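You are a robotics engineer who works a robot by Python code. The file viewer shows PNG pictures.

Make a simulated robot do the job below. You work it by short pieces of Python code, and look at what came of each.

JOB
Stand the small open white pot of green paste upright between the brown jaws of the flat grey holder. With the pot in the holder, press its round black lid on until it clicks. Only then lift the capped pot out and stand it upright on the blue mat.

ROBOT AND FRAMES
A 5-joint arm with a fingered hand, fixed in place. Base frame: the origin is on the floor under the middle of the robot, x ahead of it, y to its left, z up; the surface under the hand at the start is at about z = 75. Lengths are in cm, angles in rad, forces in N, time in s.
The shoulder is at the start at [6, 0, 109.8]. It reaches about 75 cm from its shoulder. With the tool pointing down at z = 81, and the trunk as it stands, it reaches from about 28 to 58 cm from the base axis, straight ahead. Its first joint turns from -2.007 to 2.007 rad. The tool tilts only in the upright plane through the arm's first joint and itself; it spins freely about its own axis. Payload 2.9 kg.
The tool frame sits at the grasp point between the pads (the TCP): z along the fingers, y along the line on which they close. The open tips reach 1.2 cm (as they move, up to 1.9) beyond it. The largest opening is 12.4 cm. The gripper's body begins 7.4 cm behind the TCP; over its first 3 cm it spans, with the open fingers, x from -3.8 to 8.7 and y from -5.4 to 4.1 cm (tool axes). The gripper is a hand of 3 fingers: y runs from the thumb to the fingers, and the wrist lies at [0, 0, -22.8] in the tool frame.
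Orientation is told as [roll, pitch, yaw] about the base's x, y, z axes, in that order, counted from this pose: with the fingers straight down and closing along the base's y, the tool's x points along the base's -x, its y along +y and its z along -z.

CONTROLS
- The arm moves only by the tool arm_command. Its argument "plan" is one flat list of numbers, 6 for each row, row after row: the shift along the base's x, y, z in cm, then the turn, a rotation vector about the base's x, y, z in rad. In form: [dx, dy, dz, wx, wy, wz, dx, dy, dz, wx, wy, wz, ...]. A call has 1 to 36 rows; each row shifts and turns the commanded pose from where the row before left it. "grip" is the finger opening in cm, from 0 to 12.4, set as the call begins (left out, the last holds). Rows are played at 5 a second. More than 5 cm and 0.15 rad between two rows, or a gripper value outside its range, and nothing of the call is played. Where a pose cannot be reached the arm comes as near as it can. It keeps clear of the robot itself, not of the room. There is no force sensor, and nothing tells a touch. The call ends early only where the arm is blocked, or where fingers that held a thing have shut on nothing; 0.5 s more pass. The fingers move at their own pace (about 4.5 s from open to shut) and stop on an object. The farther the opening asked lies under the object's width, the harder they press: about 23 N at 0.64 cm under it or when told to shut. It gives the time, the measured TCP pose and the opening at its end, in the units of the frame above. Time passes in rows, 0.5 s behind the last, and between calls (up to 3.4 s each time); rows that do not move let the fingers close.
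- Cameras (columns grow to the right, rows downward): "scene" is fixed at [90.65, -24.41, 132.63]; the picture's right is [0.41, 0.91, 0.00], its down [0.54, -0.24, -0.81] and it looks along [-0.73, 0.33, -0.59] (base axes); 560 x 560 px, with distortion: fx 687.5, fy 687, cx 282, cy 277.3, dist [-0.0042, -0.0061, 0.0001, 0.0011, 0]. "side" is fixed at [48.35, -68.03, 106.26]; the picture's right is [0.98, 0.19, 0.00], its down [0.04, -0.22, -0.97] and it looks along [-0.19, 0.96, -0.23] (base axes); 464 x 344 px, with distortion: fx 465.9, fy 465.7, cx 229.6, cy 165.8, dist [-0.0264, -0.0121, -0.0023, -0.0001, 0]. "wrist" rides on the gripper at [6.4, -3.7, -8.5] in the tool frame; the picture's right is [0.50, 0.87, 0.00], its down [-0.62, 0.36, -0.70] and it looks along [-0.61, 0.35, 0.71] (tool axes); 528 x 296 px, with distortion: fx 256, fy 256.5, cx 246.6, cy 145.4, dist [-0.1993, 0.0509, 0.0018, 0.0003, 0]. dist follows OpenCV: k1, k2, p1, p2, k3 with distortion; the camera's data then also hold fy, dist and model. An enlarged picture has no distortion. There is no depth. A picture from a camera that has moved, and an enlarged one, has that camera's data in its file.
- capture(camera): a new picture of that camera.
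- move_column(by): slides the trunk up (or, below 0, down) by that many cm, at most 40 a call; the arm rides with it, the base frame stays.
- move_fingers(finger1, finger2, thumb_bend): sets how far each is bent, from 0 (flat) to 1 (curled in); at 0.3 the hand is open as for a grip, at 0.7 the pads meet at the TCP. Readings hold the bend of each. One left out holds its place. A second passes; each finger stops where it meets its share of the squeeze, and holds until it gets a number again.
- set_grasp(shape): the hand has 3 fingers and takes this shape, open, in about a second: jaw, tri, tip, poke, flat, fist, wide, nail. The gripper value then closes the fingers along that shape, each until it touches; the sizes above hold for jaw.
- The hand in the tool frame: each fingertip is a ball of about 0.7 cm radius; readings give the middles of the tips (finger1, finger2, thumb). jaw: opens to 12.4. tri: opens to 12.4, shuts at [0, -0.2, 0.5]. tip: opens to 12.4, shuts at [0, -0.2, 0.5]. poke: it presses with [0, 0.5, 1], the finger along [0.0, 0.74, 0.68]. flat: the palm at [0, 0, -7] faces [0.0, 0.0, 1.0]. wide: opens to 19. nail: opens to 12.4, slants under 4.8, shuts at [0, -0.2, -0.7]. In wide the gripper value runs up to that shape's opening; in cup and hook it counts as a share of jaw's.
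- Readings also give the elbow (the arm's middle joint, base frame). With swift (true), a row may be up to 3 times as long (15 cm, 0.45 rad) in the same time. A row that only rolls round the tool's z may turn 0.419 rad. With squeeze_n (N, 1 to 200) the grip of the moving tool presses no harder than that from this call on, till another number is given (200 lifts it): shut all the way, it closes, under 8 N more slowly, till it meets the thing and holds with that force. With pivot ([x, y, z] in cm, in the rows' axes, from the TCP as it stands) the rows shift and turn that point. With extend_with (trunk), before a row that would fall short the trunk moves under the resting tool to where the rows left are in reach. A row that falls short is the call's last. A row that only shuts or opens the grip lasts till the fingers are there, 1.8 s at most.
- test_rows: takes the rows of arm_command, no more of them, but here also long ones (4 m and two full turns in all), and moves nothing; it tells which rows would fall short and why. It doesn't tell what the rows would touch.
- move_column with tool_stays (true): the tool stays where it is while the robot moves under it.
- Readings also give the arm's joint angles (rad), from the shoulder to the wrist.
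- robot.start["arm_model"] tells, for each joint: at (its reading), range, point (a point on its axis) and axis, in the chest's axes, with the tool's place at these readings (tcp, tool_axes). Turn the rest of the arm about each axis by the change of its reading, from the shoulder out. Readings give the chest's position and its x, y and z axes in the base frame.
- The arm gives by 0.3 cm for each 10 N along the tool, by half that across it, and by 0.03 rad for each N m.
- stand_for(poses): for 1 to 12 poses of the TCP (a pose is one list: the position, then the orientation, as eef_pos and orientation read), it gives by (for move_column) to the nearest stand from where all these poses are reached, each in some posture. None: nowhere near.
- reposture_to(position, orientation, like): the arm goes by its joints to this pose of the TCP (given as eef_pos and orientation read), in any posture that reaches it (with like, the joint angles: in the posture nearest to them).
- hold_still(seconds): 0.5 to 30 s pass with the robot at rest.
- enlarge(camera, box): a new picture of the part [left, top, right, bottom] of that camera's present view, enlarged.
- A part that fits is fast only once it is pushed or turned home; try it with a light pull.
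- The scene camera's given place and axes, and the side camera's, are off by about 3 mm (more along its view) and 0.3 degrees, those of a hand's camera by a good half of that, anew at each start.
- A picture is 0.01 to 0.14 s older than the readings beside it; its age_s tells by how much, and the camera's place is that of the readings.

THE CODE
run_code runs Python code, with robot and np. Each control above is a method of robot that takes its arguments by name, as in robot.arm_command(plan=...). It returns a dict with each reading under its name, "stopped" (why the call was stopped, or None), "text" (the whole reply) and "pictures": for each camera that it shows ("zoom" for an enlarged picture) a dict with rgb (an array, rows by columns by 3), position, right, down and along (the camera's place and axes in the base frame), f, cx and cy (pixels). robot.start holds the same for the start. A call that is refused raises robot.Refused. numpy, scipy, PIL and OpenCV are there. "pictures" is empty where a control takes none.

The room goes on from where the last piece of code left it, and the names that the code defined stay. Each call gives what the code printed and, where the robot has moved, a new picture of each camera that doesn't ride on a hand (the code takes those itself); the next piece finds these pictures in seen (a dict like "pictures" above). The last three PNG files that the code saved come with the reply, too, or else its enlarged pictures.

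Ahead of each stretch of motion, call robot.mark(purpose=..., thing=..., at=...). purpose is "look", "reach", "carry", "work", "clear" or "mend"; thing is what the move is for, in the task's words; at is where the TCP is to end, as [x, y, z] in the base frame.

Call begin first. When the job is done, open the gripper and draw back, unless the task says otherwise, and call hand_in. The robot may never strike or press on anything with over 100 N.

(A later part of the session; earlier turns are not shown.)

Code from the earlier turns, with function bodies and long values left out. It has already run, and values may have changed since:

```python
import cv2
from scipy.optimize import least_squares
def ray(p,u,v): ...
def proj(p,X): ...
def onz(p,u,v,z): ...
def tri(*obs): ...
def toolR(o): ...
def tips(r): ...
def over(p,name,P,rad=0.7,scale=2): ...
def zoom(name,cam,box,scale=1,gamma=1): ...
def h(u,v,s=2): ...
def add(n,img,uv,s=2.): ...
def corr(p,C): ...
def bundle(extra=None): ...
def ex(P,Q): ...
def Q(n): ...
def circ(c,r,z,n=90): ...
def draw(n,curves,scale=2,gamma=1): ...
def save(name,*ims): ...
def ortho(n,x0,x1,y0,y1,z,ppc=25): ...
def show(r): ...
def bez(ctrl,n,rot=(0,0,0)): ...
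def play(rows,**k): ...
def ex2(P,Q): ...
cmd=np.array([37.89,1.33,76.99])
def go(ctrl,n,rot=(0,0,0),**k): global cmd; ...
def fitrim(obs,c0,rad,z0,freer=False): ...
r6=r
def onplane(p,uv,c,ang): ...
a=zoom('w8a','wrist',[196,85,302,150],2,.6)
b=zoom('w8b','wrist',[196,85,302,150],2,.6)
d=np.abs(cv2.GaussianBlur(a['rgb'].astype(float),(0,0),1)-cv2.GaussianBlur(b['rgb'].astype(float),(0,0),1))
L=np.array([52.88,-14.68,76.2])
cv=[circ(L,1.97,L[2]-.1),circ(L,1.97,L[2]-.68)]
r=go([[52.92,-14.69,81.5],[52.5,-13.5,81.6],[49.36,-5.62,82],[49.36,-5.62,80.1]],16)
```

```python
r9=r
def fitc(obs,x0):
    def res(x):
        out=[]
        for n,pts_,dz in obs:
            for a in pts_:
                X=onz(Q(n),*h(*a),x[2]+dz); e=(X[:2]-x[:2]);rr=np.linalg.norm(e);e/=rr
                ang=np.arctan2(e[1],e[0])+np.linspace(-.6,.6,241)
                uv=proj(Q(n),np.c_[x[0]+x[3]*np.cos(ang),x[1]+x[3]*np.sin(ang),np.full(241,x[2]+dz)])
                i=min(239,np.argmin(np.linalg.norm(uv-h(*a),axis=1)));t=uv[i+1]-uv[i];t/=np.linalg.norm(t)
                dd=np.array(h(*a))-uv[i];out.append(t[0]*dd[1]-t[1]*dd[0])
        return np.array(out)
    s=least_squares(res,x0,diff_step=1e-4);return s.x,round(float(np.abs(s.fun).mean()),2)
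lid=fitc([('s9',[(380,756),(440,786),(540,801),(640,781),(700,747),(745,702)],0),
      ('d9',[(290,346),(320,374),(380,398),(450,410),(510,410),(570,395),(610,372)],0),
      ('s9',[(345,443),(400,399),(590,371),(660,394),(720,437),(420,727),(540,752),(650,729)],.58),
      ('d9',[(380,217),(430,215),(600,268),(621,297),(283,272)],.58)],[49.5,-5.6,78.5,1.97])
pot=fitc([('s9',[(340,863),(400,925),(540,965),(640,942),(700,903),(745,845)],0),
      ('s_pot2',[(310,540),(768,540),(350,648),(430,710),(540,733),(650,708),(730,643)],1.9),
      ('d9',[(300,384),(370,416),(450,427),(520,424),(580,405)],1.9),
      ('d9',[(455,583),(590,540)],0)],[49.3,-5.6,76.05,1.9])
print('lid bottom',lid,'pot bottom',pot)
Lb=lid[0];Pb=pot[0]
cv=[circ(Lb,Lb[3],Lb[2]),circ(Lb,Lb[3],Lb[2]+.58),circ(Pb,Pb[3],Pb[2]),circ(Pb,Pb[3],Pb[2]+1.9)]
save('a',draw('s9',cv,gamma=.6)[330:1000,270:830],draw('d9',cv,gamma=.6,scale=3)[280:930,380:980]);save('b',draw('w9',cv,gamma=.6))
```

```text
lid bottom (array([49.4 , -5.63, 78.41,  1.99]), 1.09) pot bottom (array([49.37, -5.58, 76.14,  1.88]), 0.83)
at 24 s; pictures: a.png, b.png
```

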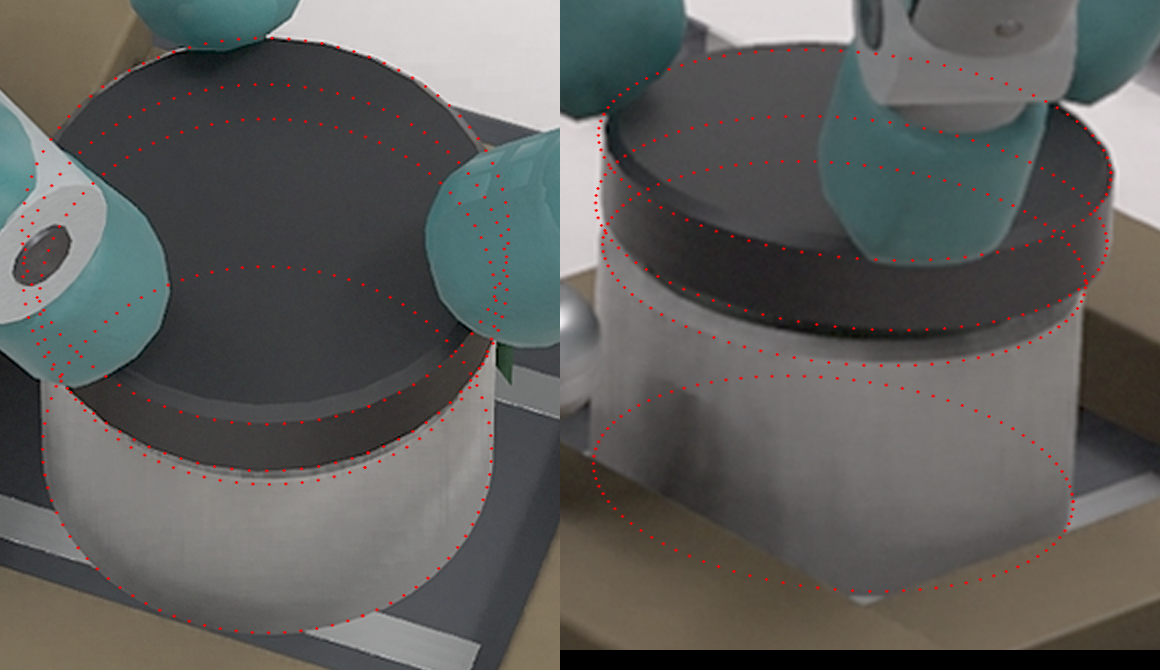

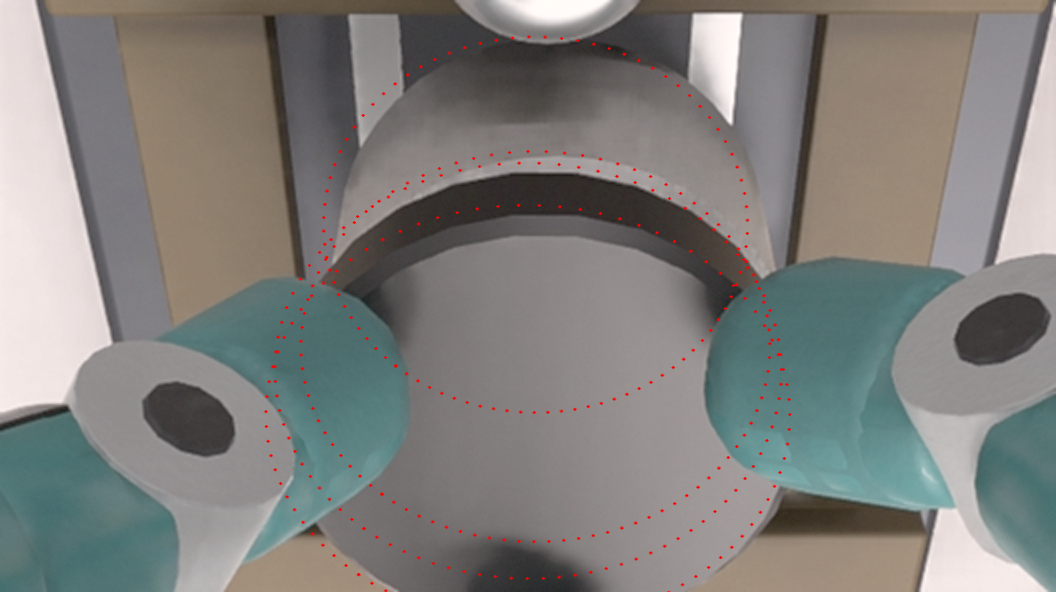

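```python
robot.mark(purpose='carry',thing='round black lid',at=[49.30,-5.57,79.7])
r=go([[49.30,-5.57,80.0],[49.30,-5.57,79.7]],4)
def look(n):
    zoom('w'+n,'wrist',[166,60,326,150],2,.6);zoom('s'+n,'scene',[242,405,336,499],2,.6);zoom('d'+n,'side',[285,232,363,290],2,.6)
look('10')
```

```text
t 25.1 pos [49.38, -5.61, 79.85] ori [0.001, 0.001, 0.259] w 3.08 stopped None
 bend [0.61, 0.61, 0.61] tips [[1.76, 1.01, 0.44], [-1.93, 1.02, 0.35], [-0.05, -1.84, 0.45]] chest z 109.83
 cmd [49.3  -5.57 79.7 ]
at 25 s; pictures: scene, side, w10.png, s10.png, d10.png
```

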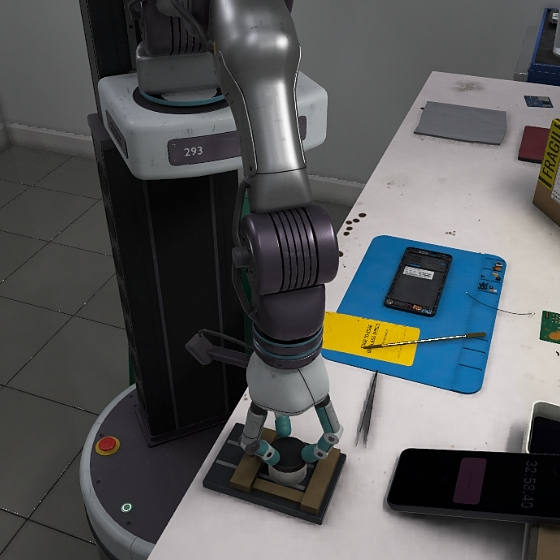

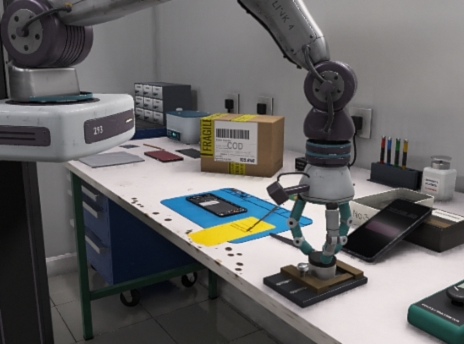

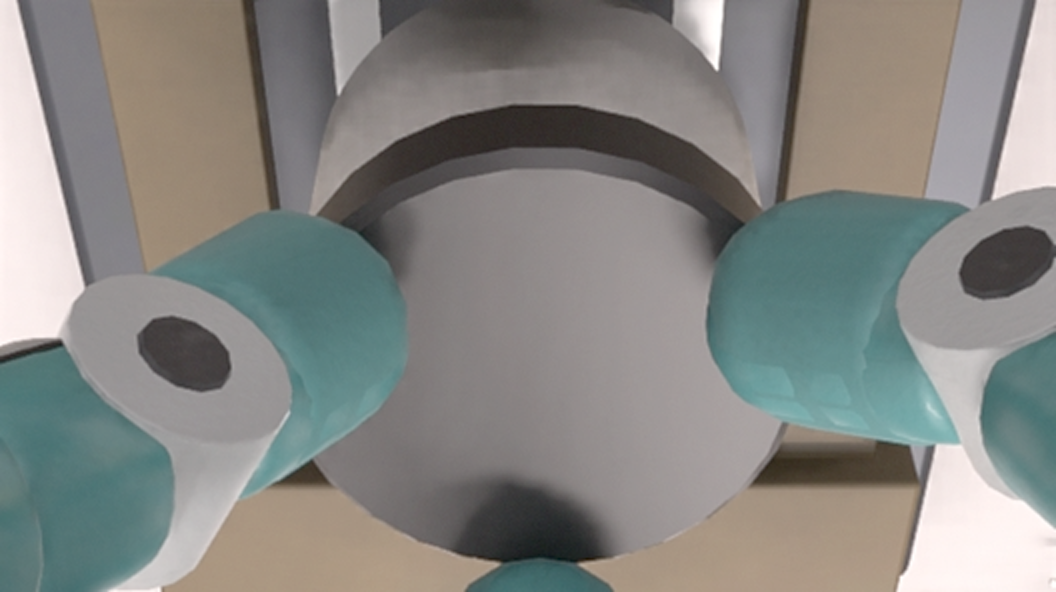

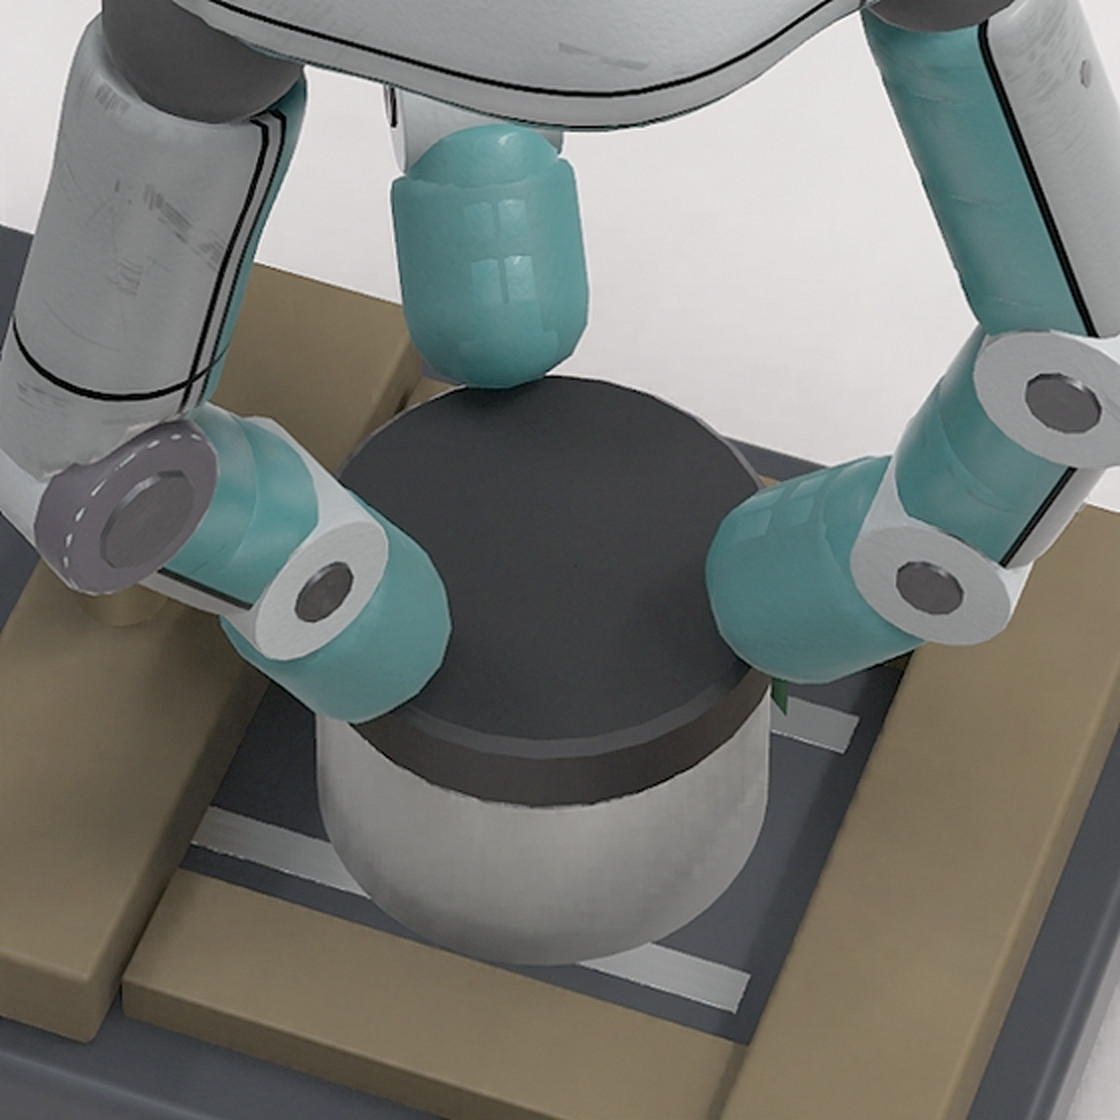

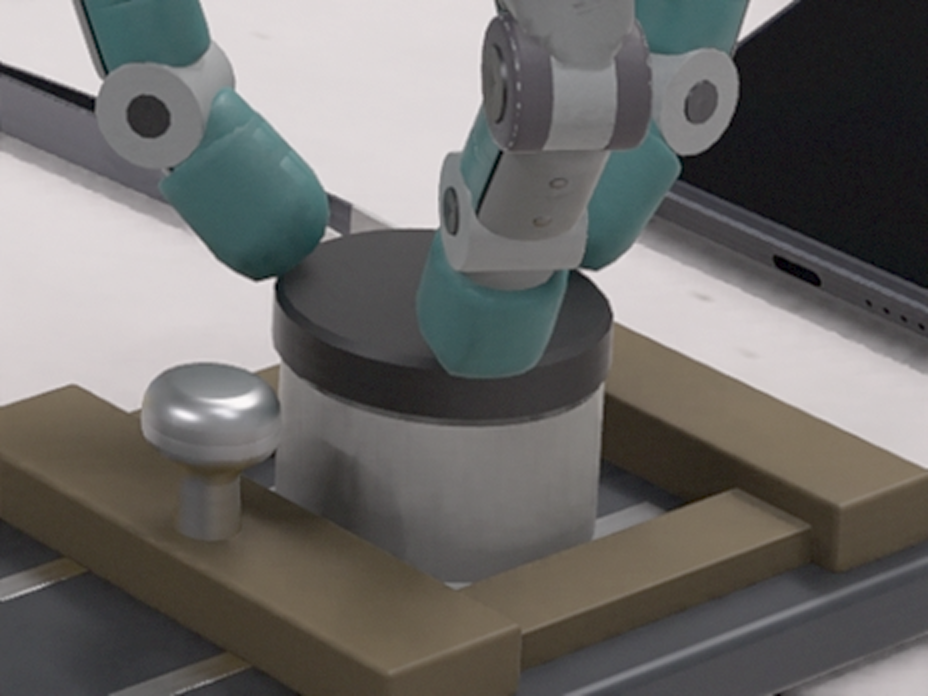

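```python
robot.mark(purpose='work',thing='round black lid',at=[49.30,-5.57,79.0])
r=go([[49.30,-5.57,78.95]],6)
look('11')
```

```text
t 26.4 pos [49.29, -5.58, 79.75] ori [-0.001, -0.003, 0.259] w 3.15 stopped None
 bend [0.61, 0.61, 0.61] tips [[1.76, 1.01, 0.44], [-1.93, 1.02, 0.35], [-0.05, -1.84, 0.45]] chest z 109.89
 cmd [49.3  -5.57 78.95]
at 26 s; pictures: scene, side, w11.png, s11.png, d11.png
```

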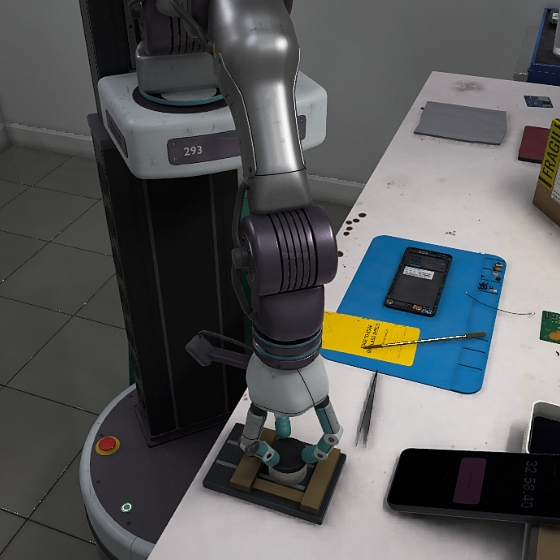

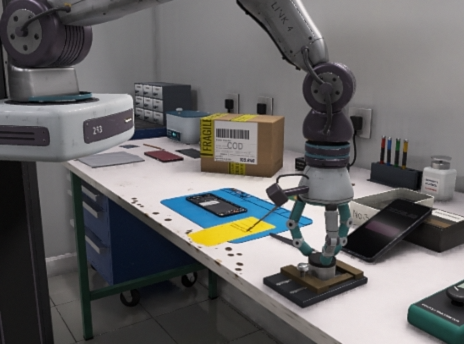

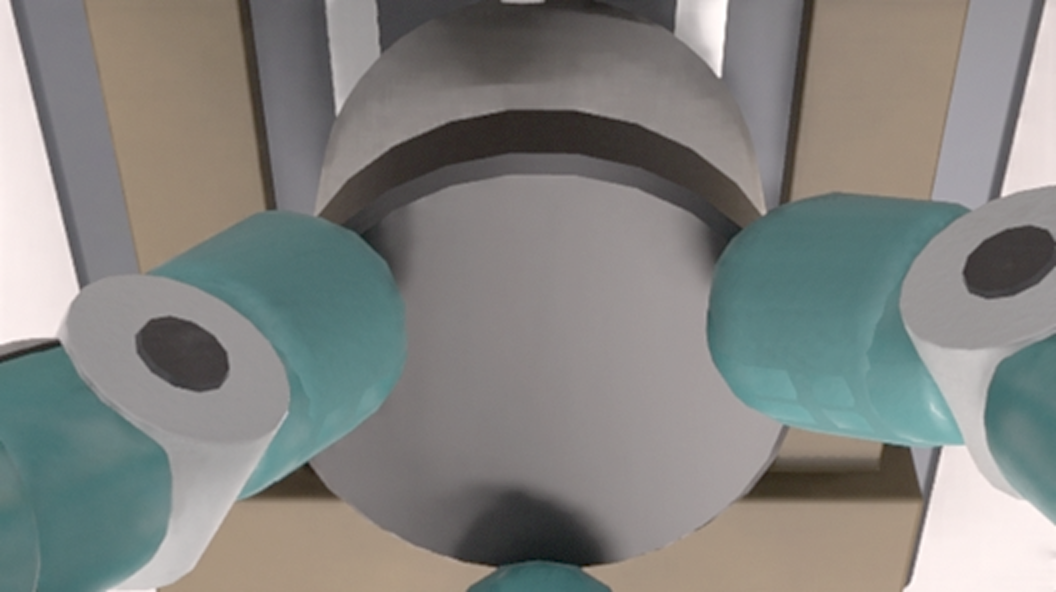

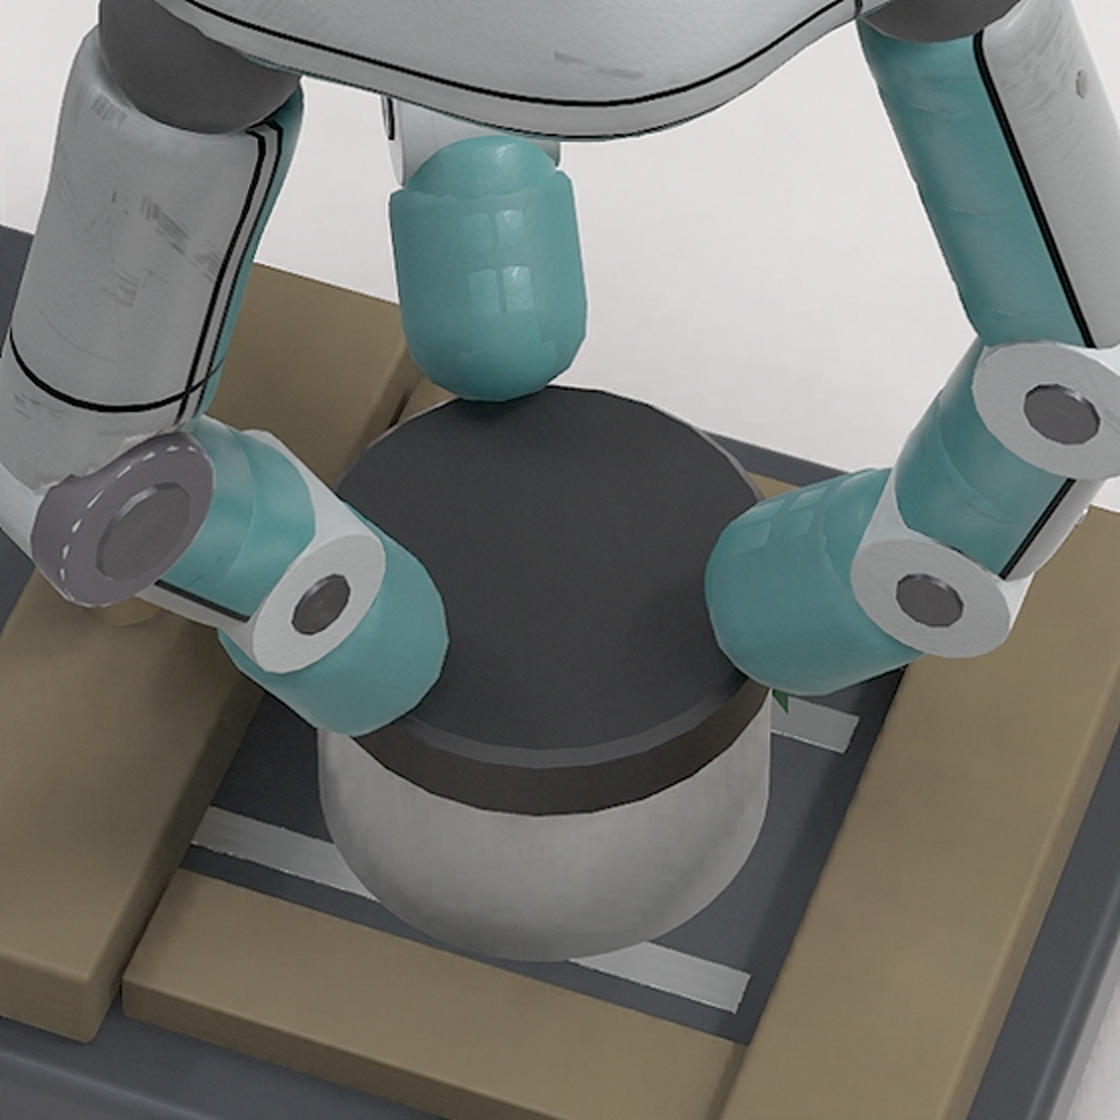

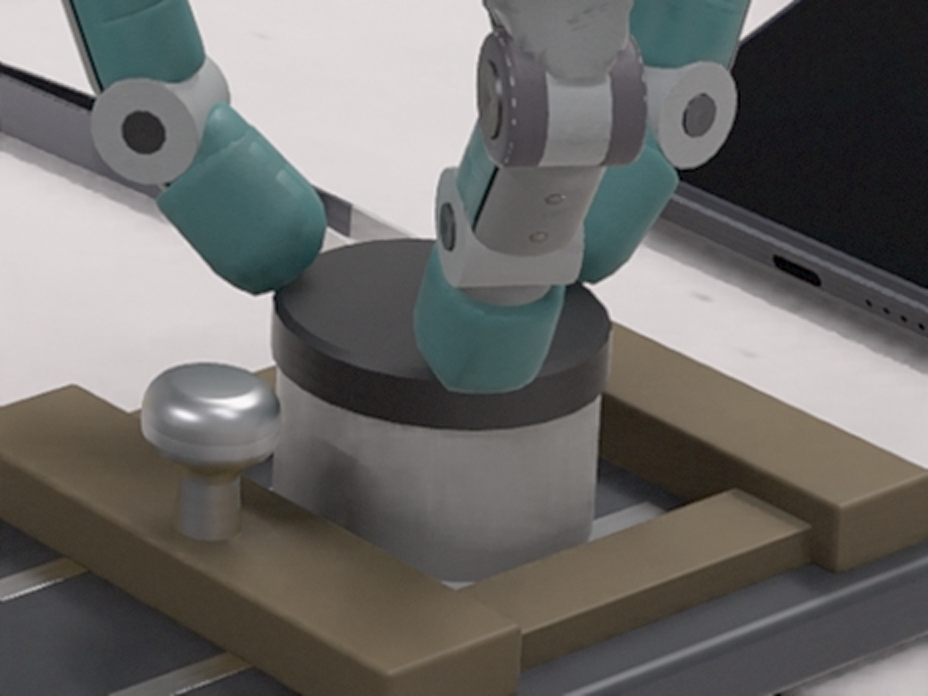

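```python
robot.mark(purpose='work',thing='round black lid',at=[49.30,-5.57,79.6])
r=go([[49.30,-5.57,78.4]],4)
look('12')
```

```text
t 27.4 pos [49.51, -5.66, 79.63] ori [-0.004, -0.007, 0.258] w 3.32 stopped None
 bend [0.62, 0.61, 0.61] tips [[1.8, 1.04, 0.33], [-1.98, 1.08, 0.28], [0.05, -1.81, 0.27]] chest z 109.88
 cmd [49.3  -5.57 78.4 ]
at 27 s; pictures: scene, side, w12.png, s12.png, d12.png
```

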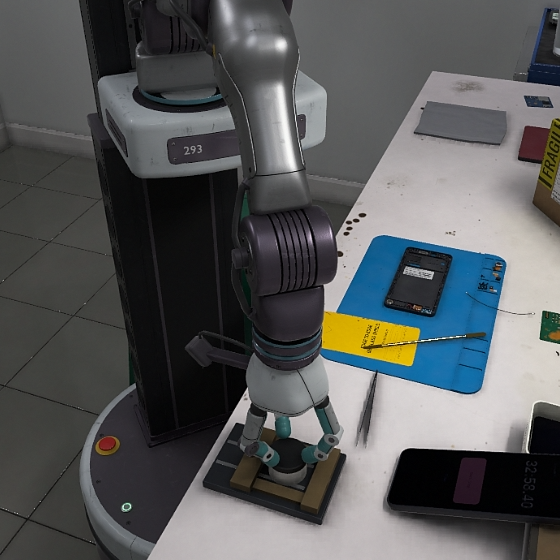

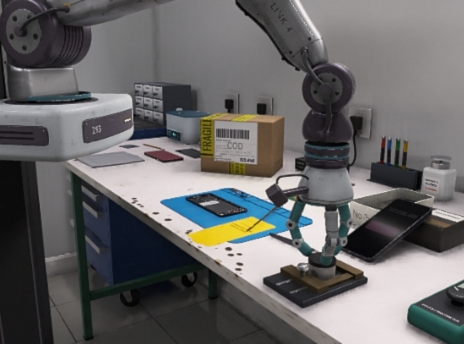

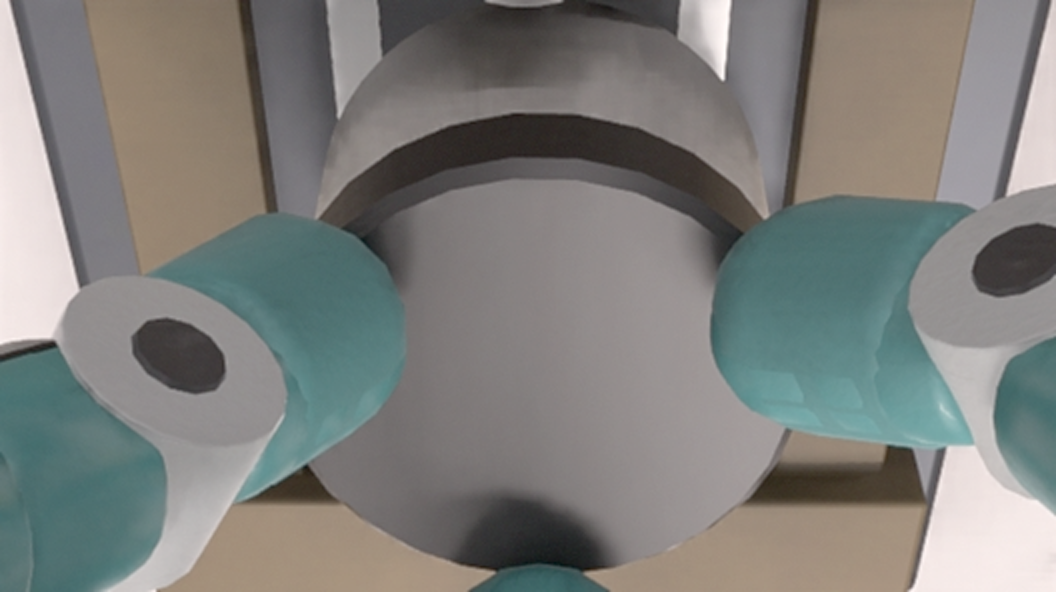

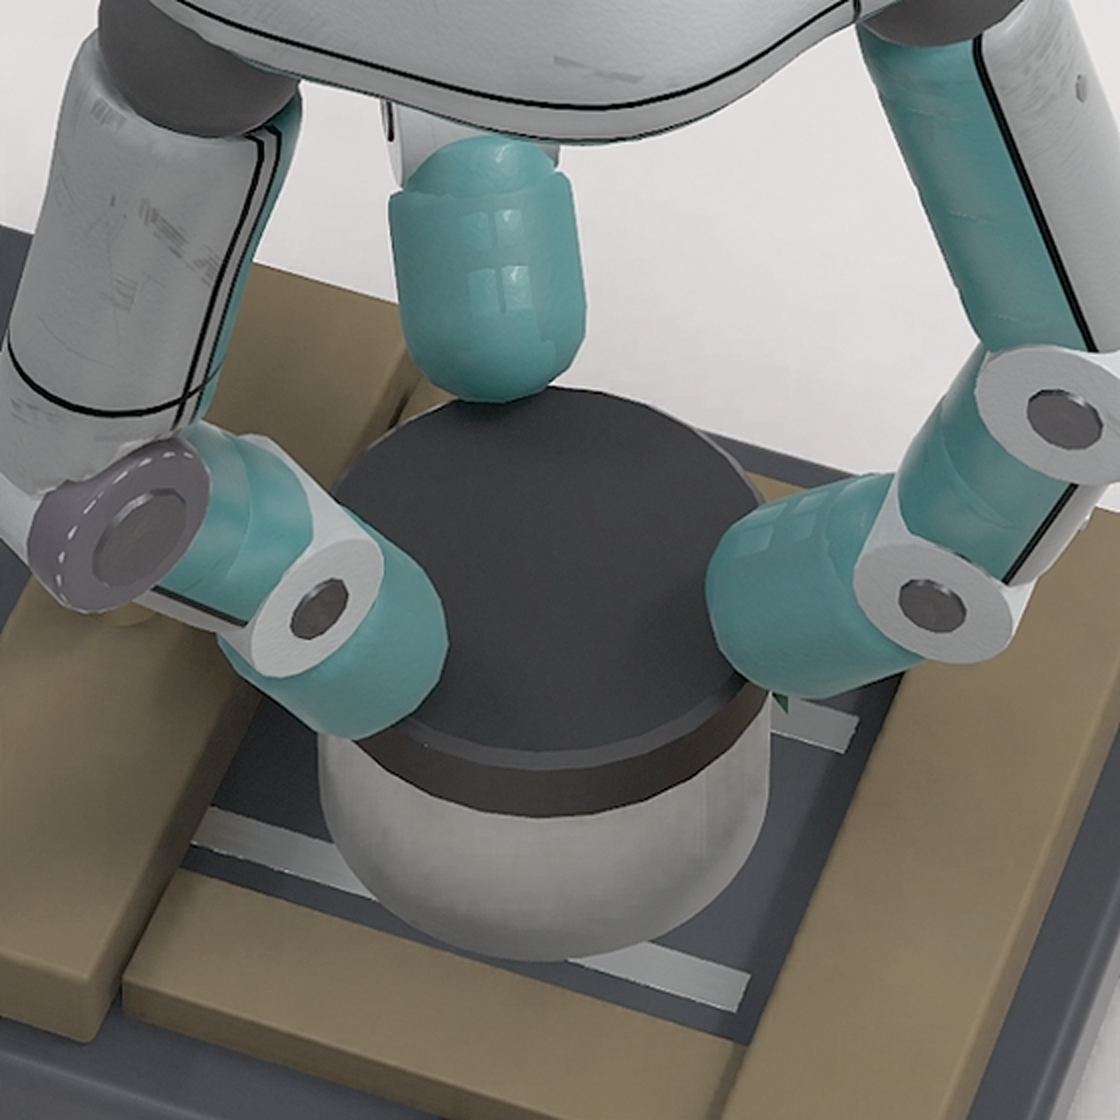

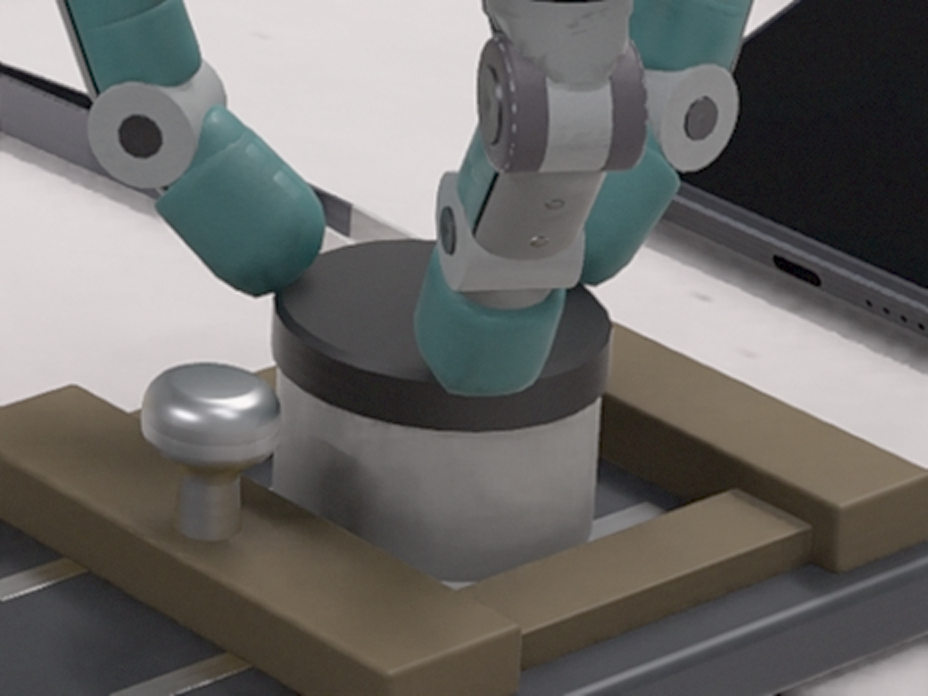

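```python
robot.mark(purpose='work',thing='round black lid',at=[49.30,-5.57,80.15])
r=go([[49.30,-5.57,80.15]],7)
look('13')
```

```text
t 29.1 pos [49.33, -5.57, 80.28] ori [-0.002, 0.002, 0.258] w 3.14 stopped None
 bend [0.61, 0.61, 0.61] tips [[1.78, 0.9, 0.35], [-1.87, 1.17, 0.38], [0.07, -1.84, 0.35]] chest z 109.9
 cmd [49.3  -5.57 80.15]
at 29 s; pictures: scene, side, w13.png, s13.png, d13.png
```

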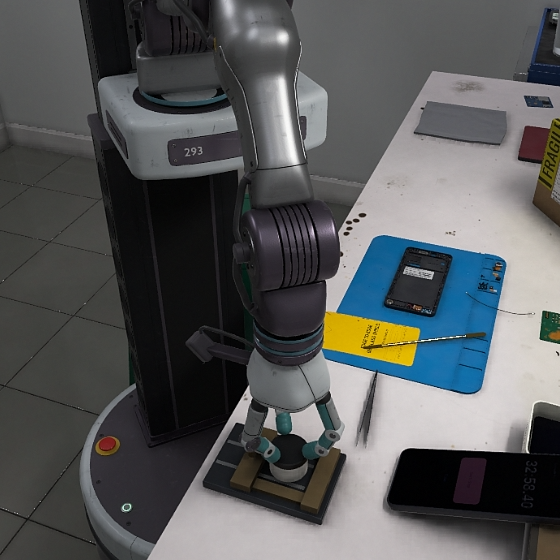

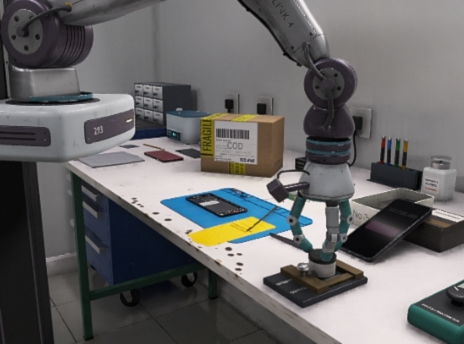

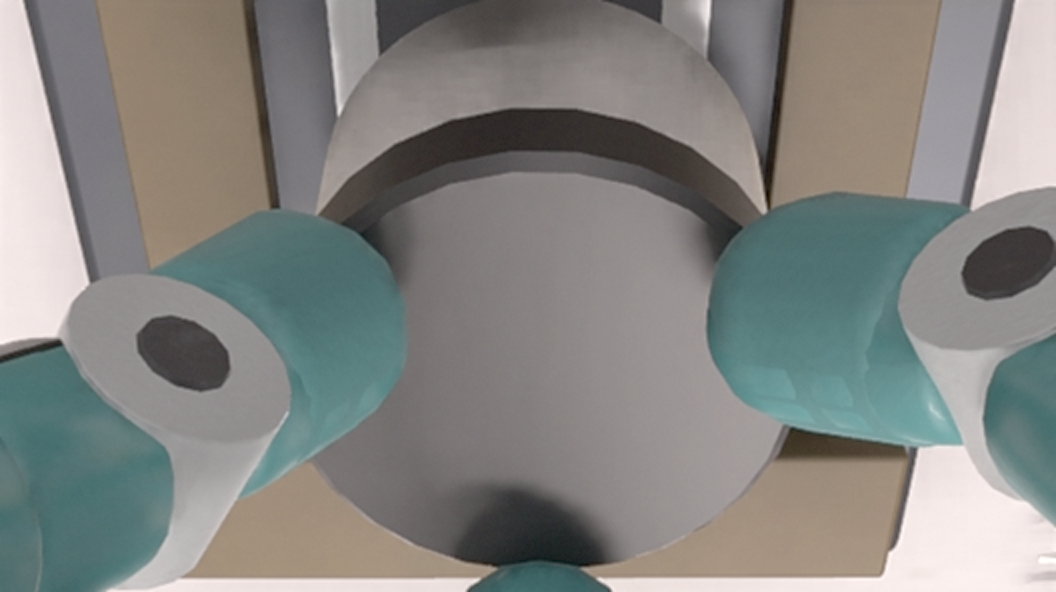

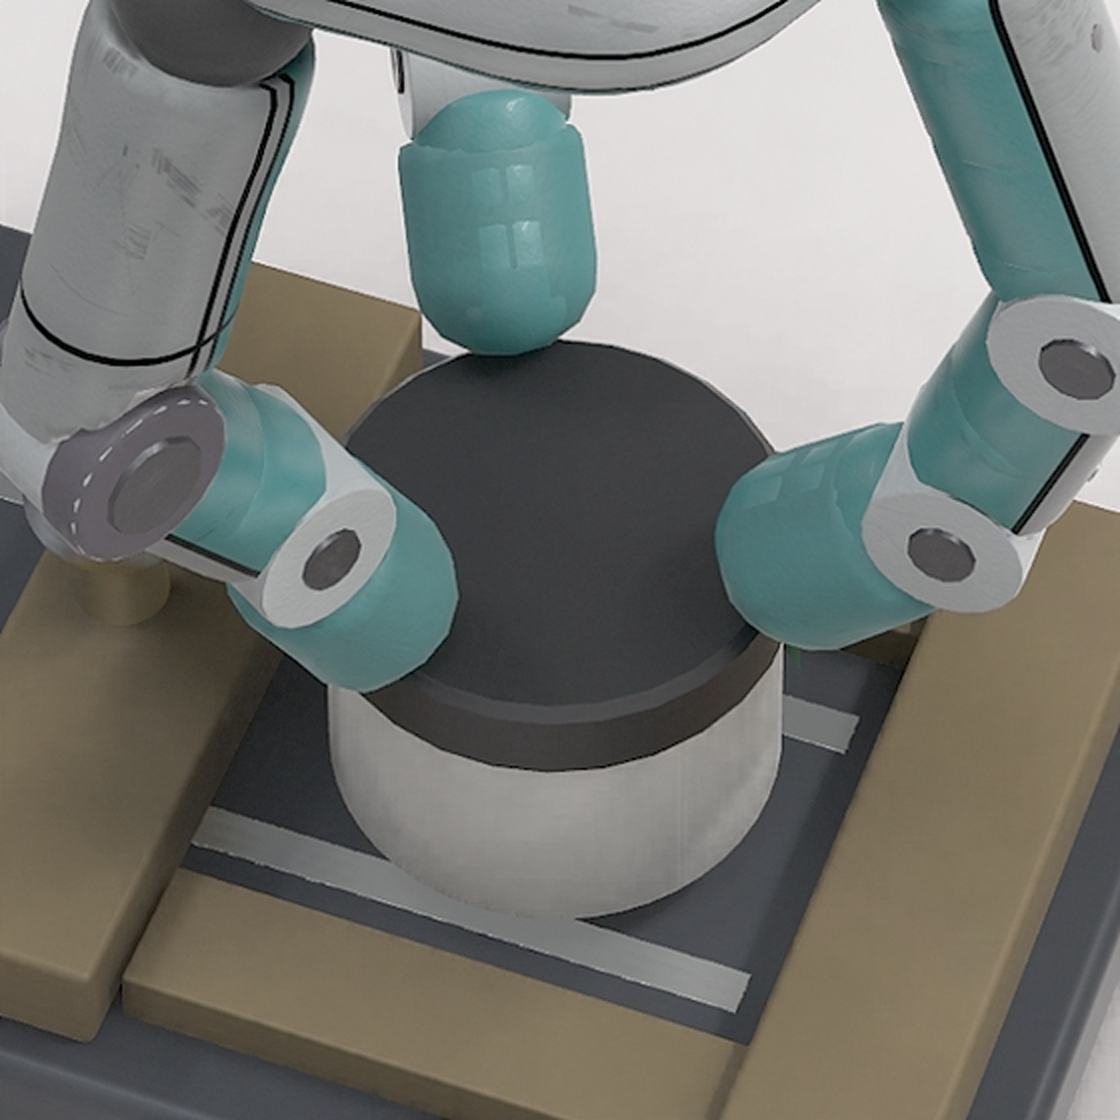

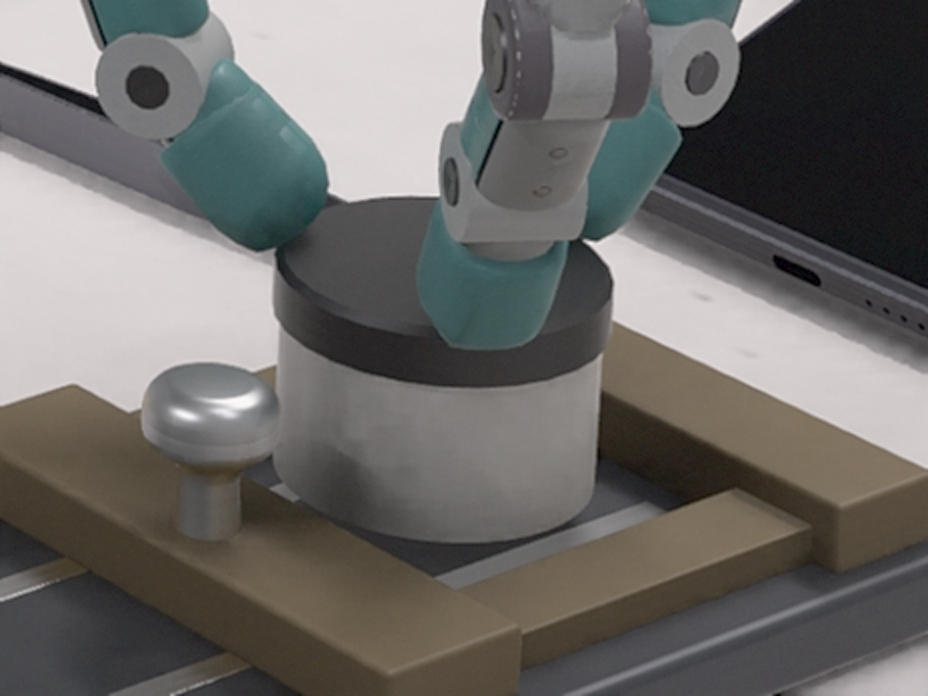

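```python
zoom('s_m','scene',[310,230,430,350],2);zoom('d_m','side',[152,180,252,255],2)
im=ortho('s_m',19,35,8,24,75.25,55)
T=np.array([26.7,15.9])
cv2.circle(im,(int((T[0]-19)*55),int((24-T[1])*55)),int(1.9*55),(255,255,255),2)
save('o',im)
print(robot.test_rows(plan=[T[0]-cmd[0],T[1]-cmd[1],1.5,0,0,0,0,0,-3,0,0,0])['text'])
```

```text
every row is in reach
fingertips at the last pose, as now bent (base frame): [[24.7, 16.4, 78.3], [28.3, 17.4, 78.3], [27.2, 14.1, 78.3]]
at 29 s; pictures: scene, side, s_m.png, d_m.png, o.png
```

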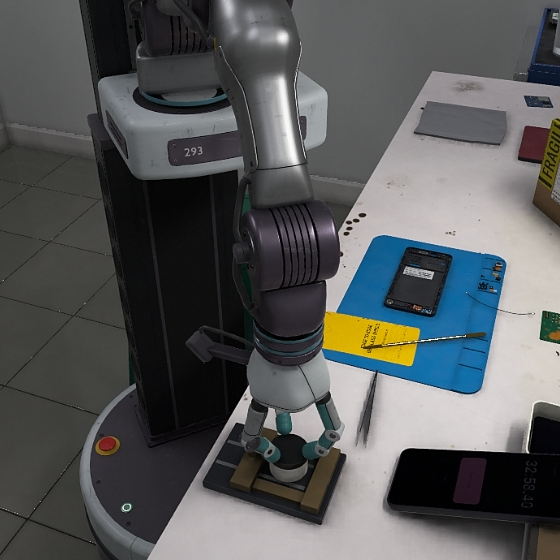

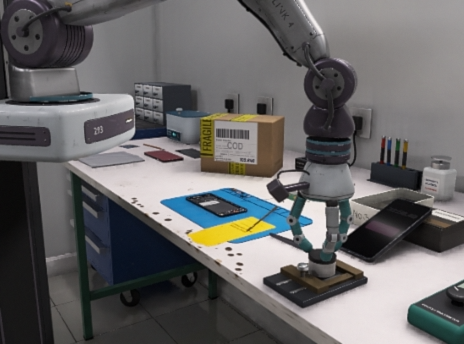

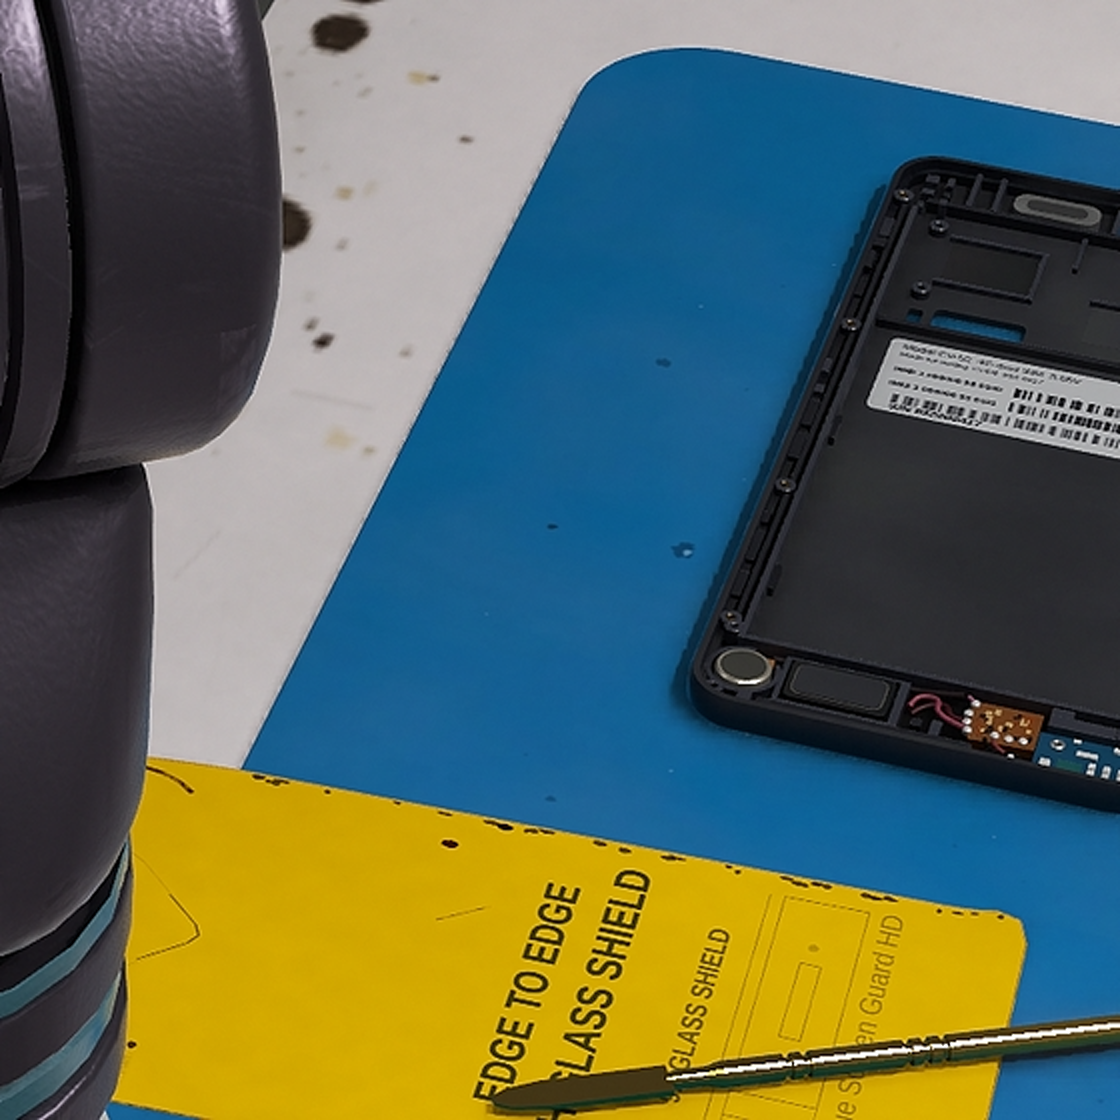

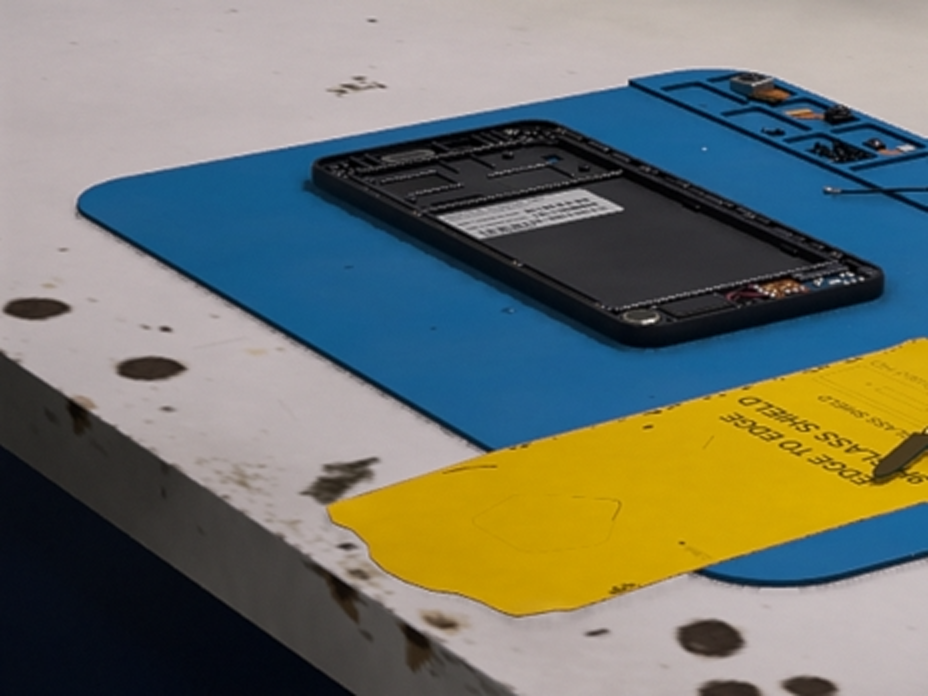

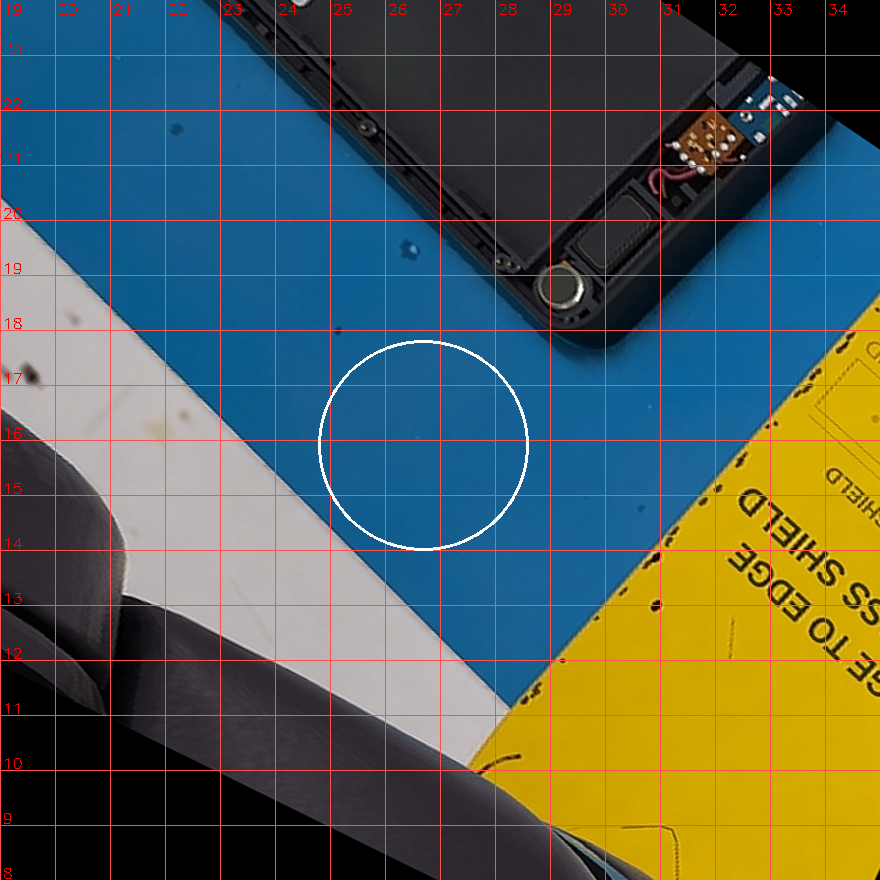

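```python
print('mat z',tri((Q('s_m'),*h(552,526)),(Q('d_m'),*h(433,327))),tri((Q('s_m'),*h(683,549)),(Q('d_m'),*h(507,311))),tri((Q('s_m'),*h(663,362)),(Q('d_m'),*h(349,267))))
robot.mark(purpose='carry',thing='capped pot',at=[28.0,15.25,78.7])
ctrl=[[49.3,-5.57,84],[49.3,-5.57,83],[38.6,4.8,82],[28.0,15.25,82],[28.0,15.25,83],[28.0,15.25,79.4]]
rows=bez([cmd]+ctrl,26);print((cmd+np.cumsum(rows[:,:3],0))[[0,1,2,3,4,5,6,12,19,20,21,22,23,24,25]])
r=go(ctrl,26)
zoom('w14','wrist',[116,20,396,177],2,.7);zoom('s14','scene',[315,250,415,350],2,.7);zoom('d14','side',[160,180,240,240],2,.7)
```

```text
mat z (array([25.07, 18.03, 75.23]), [0.03, 0.03]) (array([26.34, 19.52, 75.19]), [0.01, 0.01]) (array([22.12, 21.7 , 75.21]), [0.01, 0.01])
[[49.3  -5.57 80.27]
 [49.3  -5.57 80.63]
 [49.27 -5.54 81.22]
 [49.04 -5.32 81.97]
 [48.39 -4.69 82.45]
 [47.52 -3.84 82.64]
 [46.51 -2.86 82.71]
 [38.66  4.8  82.45]
 [29.83 13.45 81.87]
 [28.97 14.3  81.64]
 [28.31 14.94 81.18]
 [28.04 15.21 80.47]
 [28.   15.25 79.88]
 [28.   15.25 79.52]
 [28.   15.25 79.4 ]]
t 34.8 pos [28.05, 15.02, 79.33] ori [-0.003, 0.002, 0.258] w 3.13 stopped None
 bend [0.61, 0.61, 0.61] tips [[1.78, 0.9, 0.35], [-1.87, 1.17, 0.38], [0.07, -1.84, 0.35]] chest z 109.81
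 cmd [28.   15.25 79.4 ]
at 35 s; pictures: scene, side, w14.png, s14.png, d14.png
```

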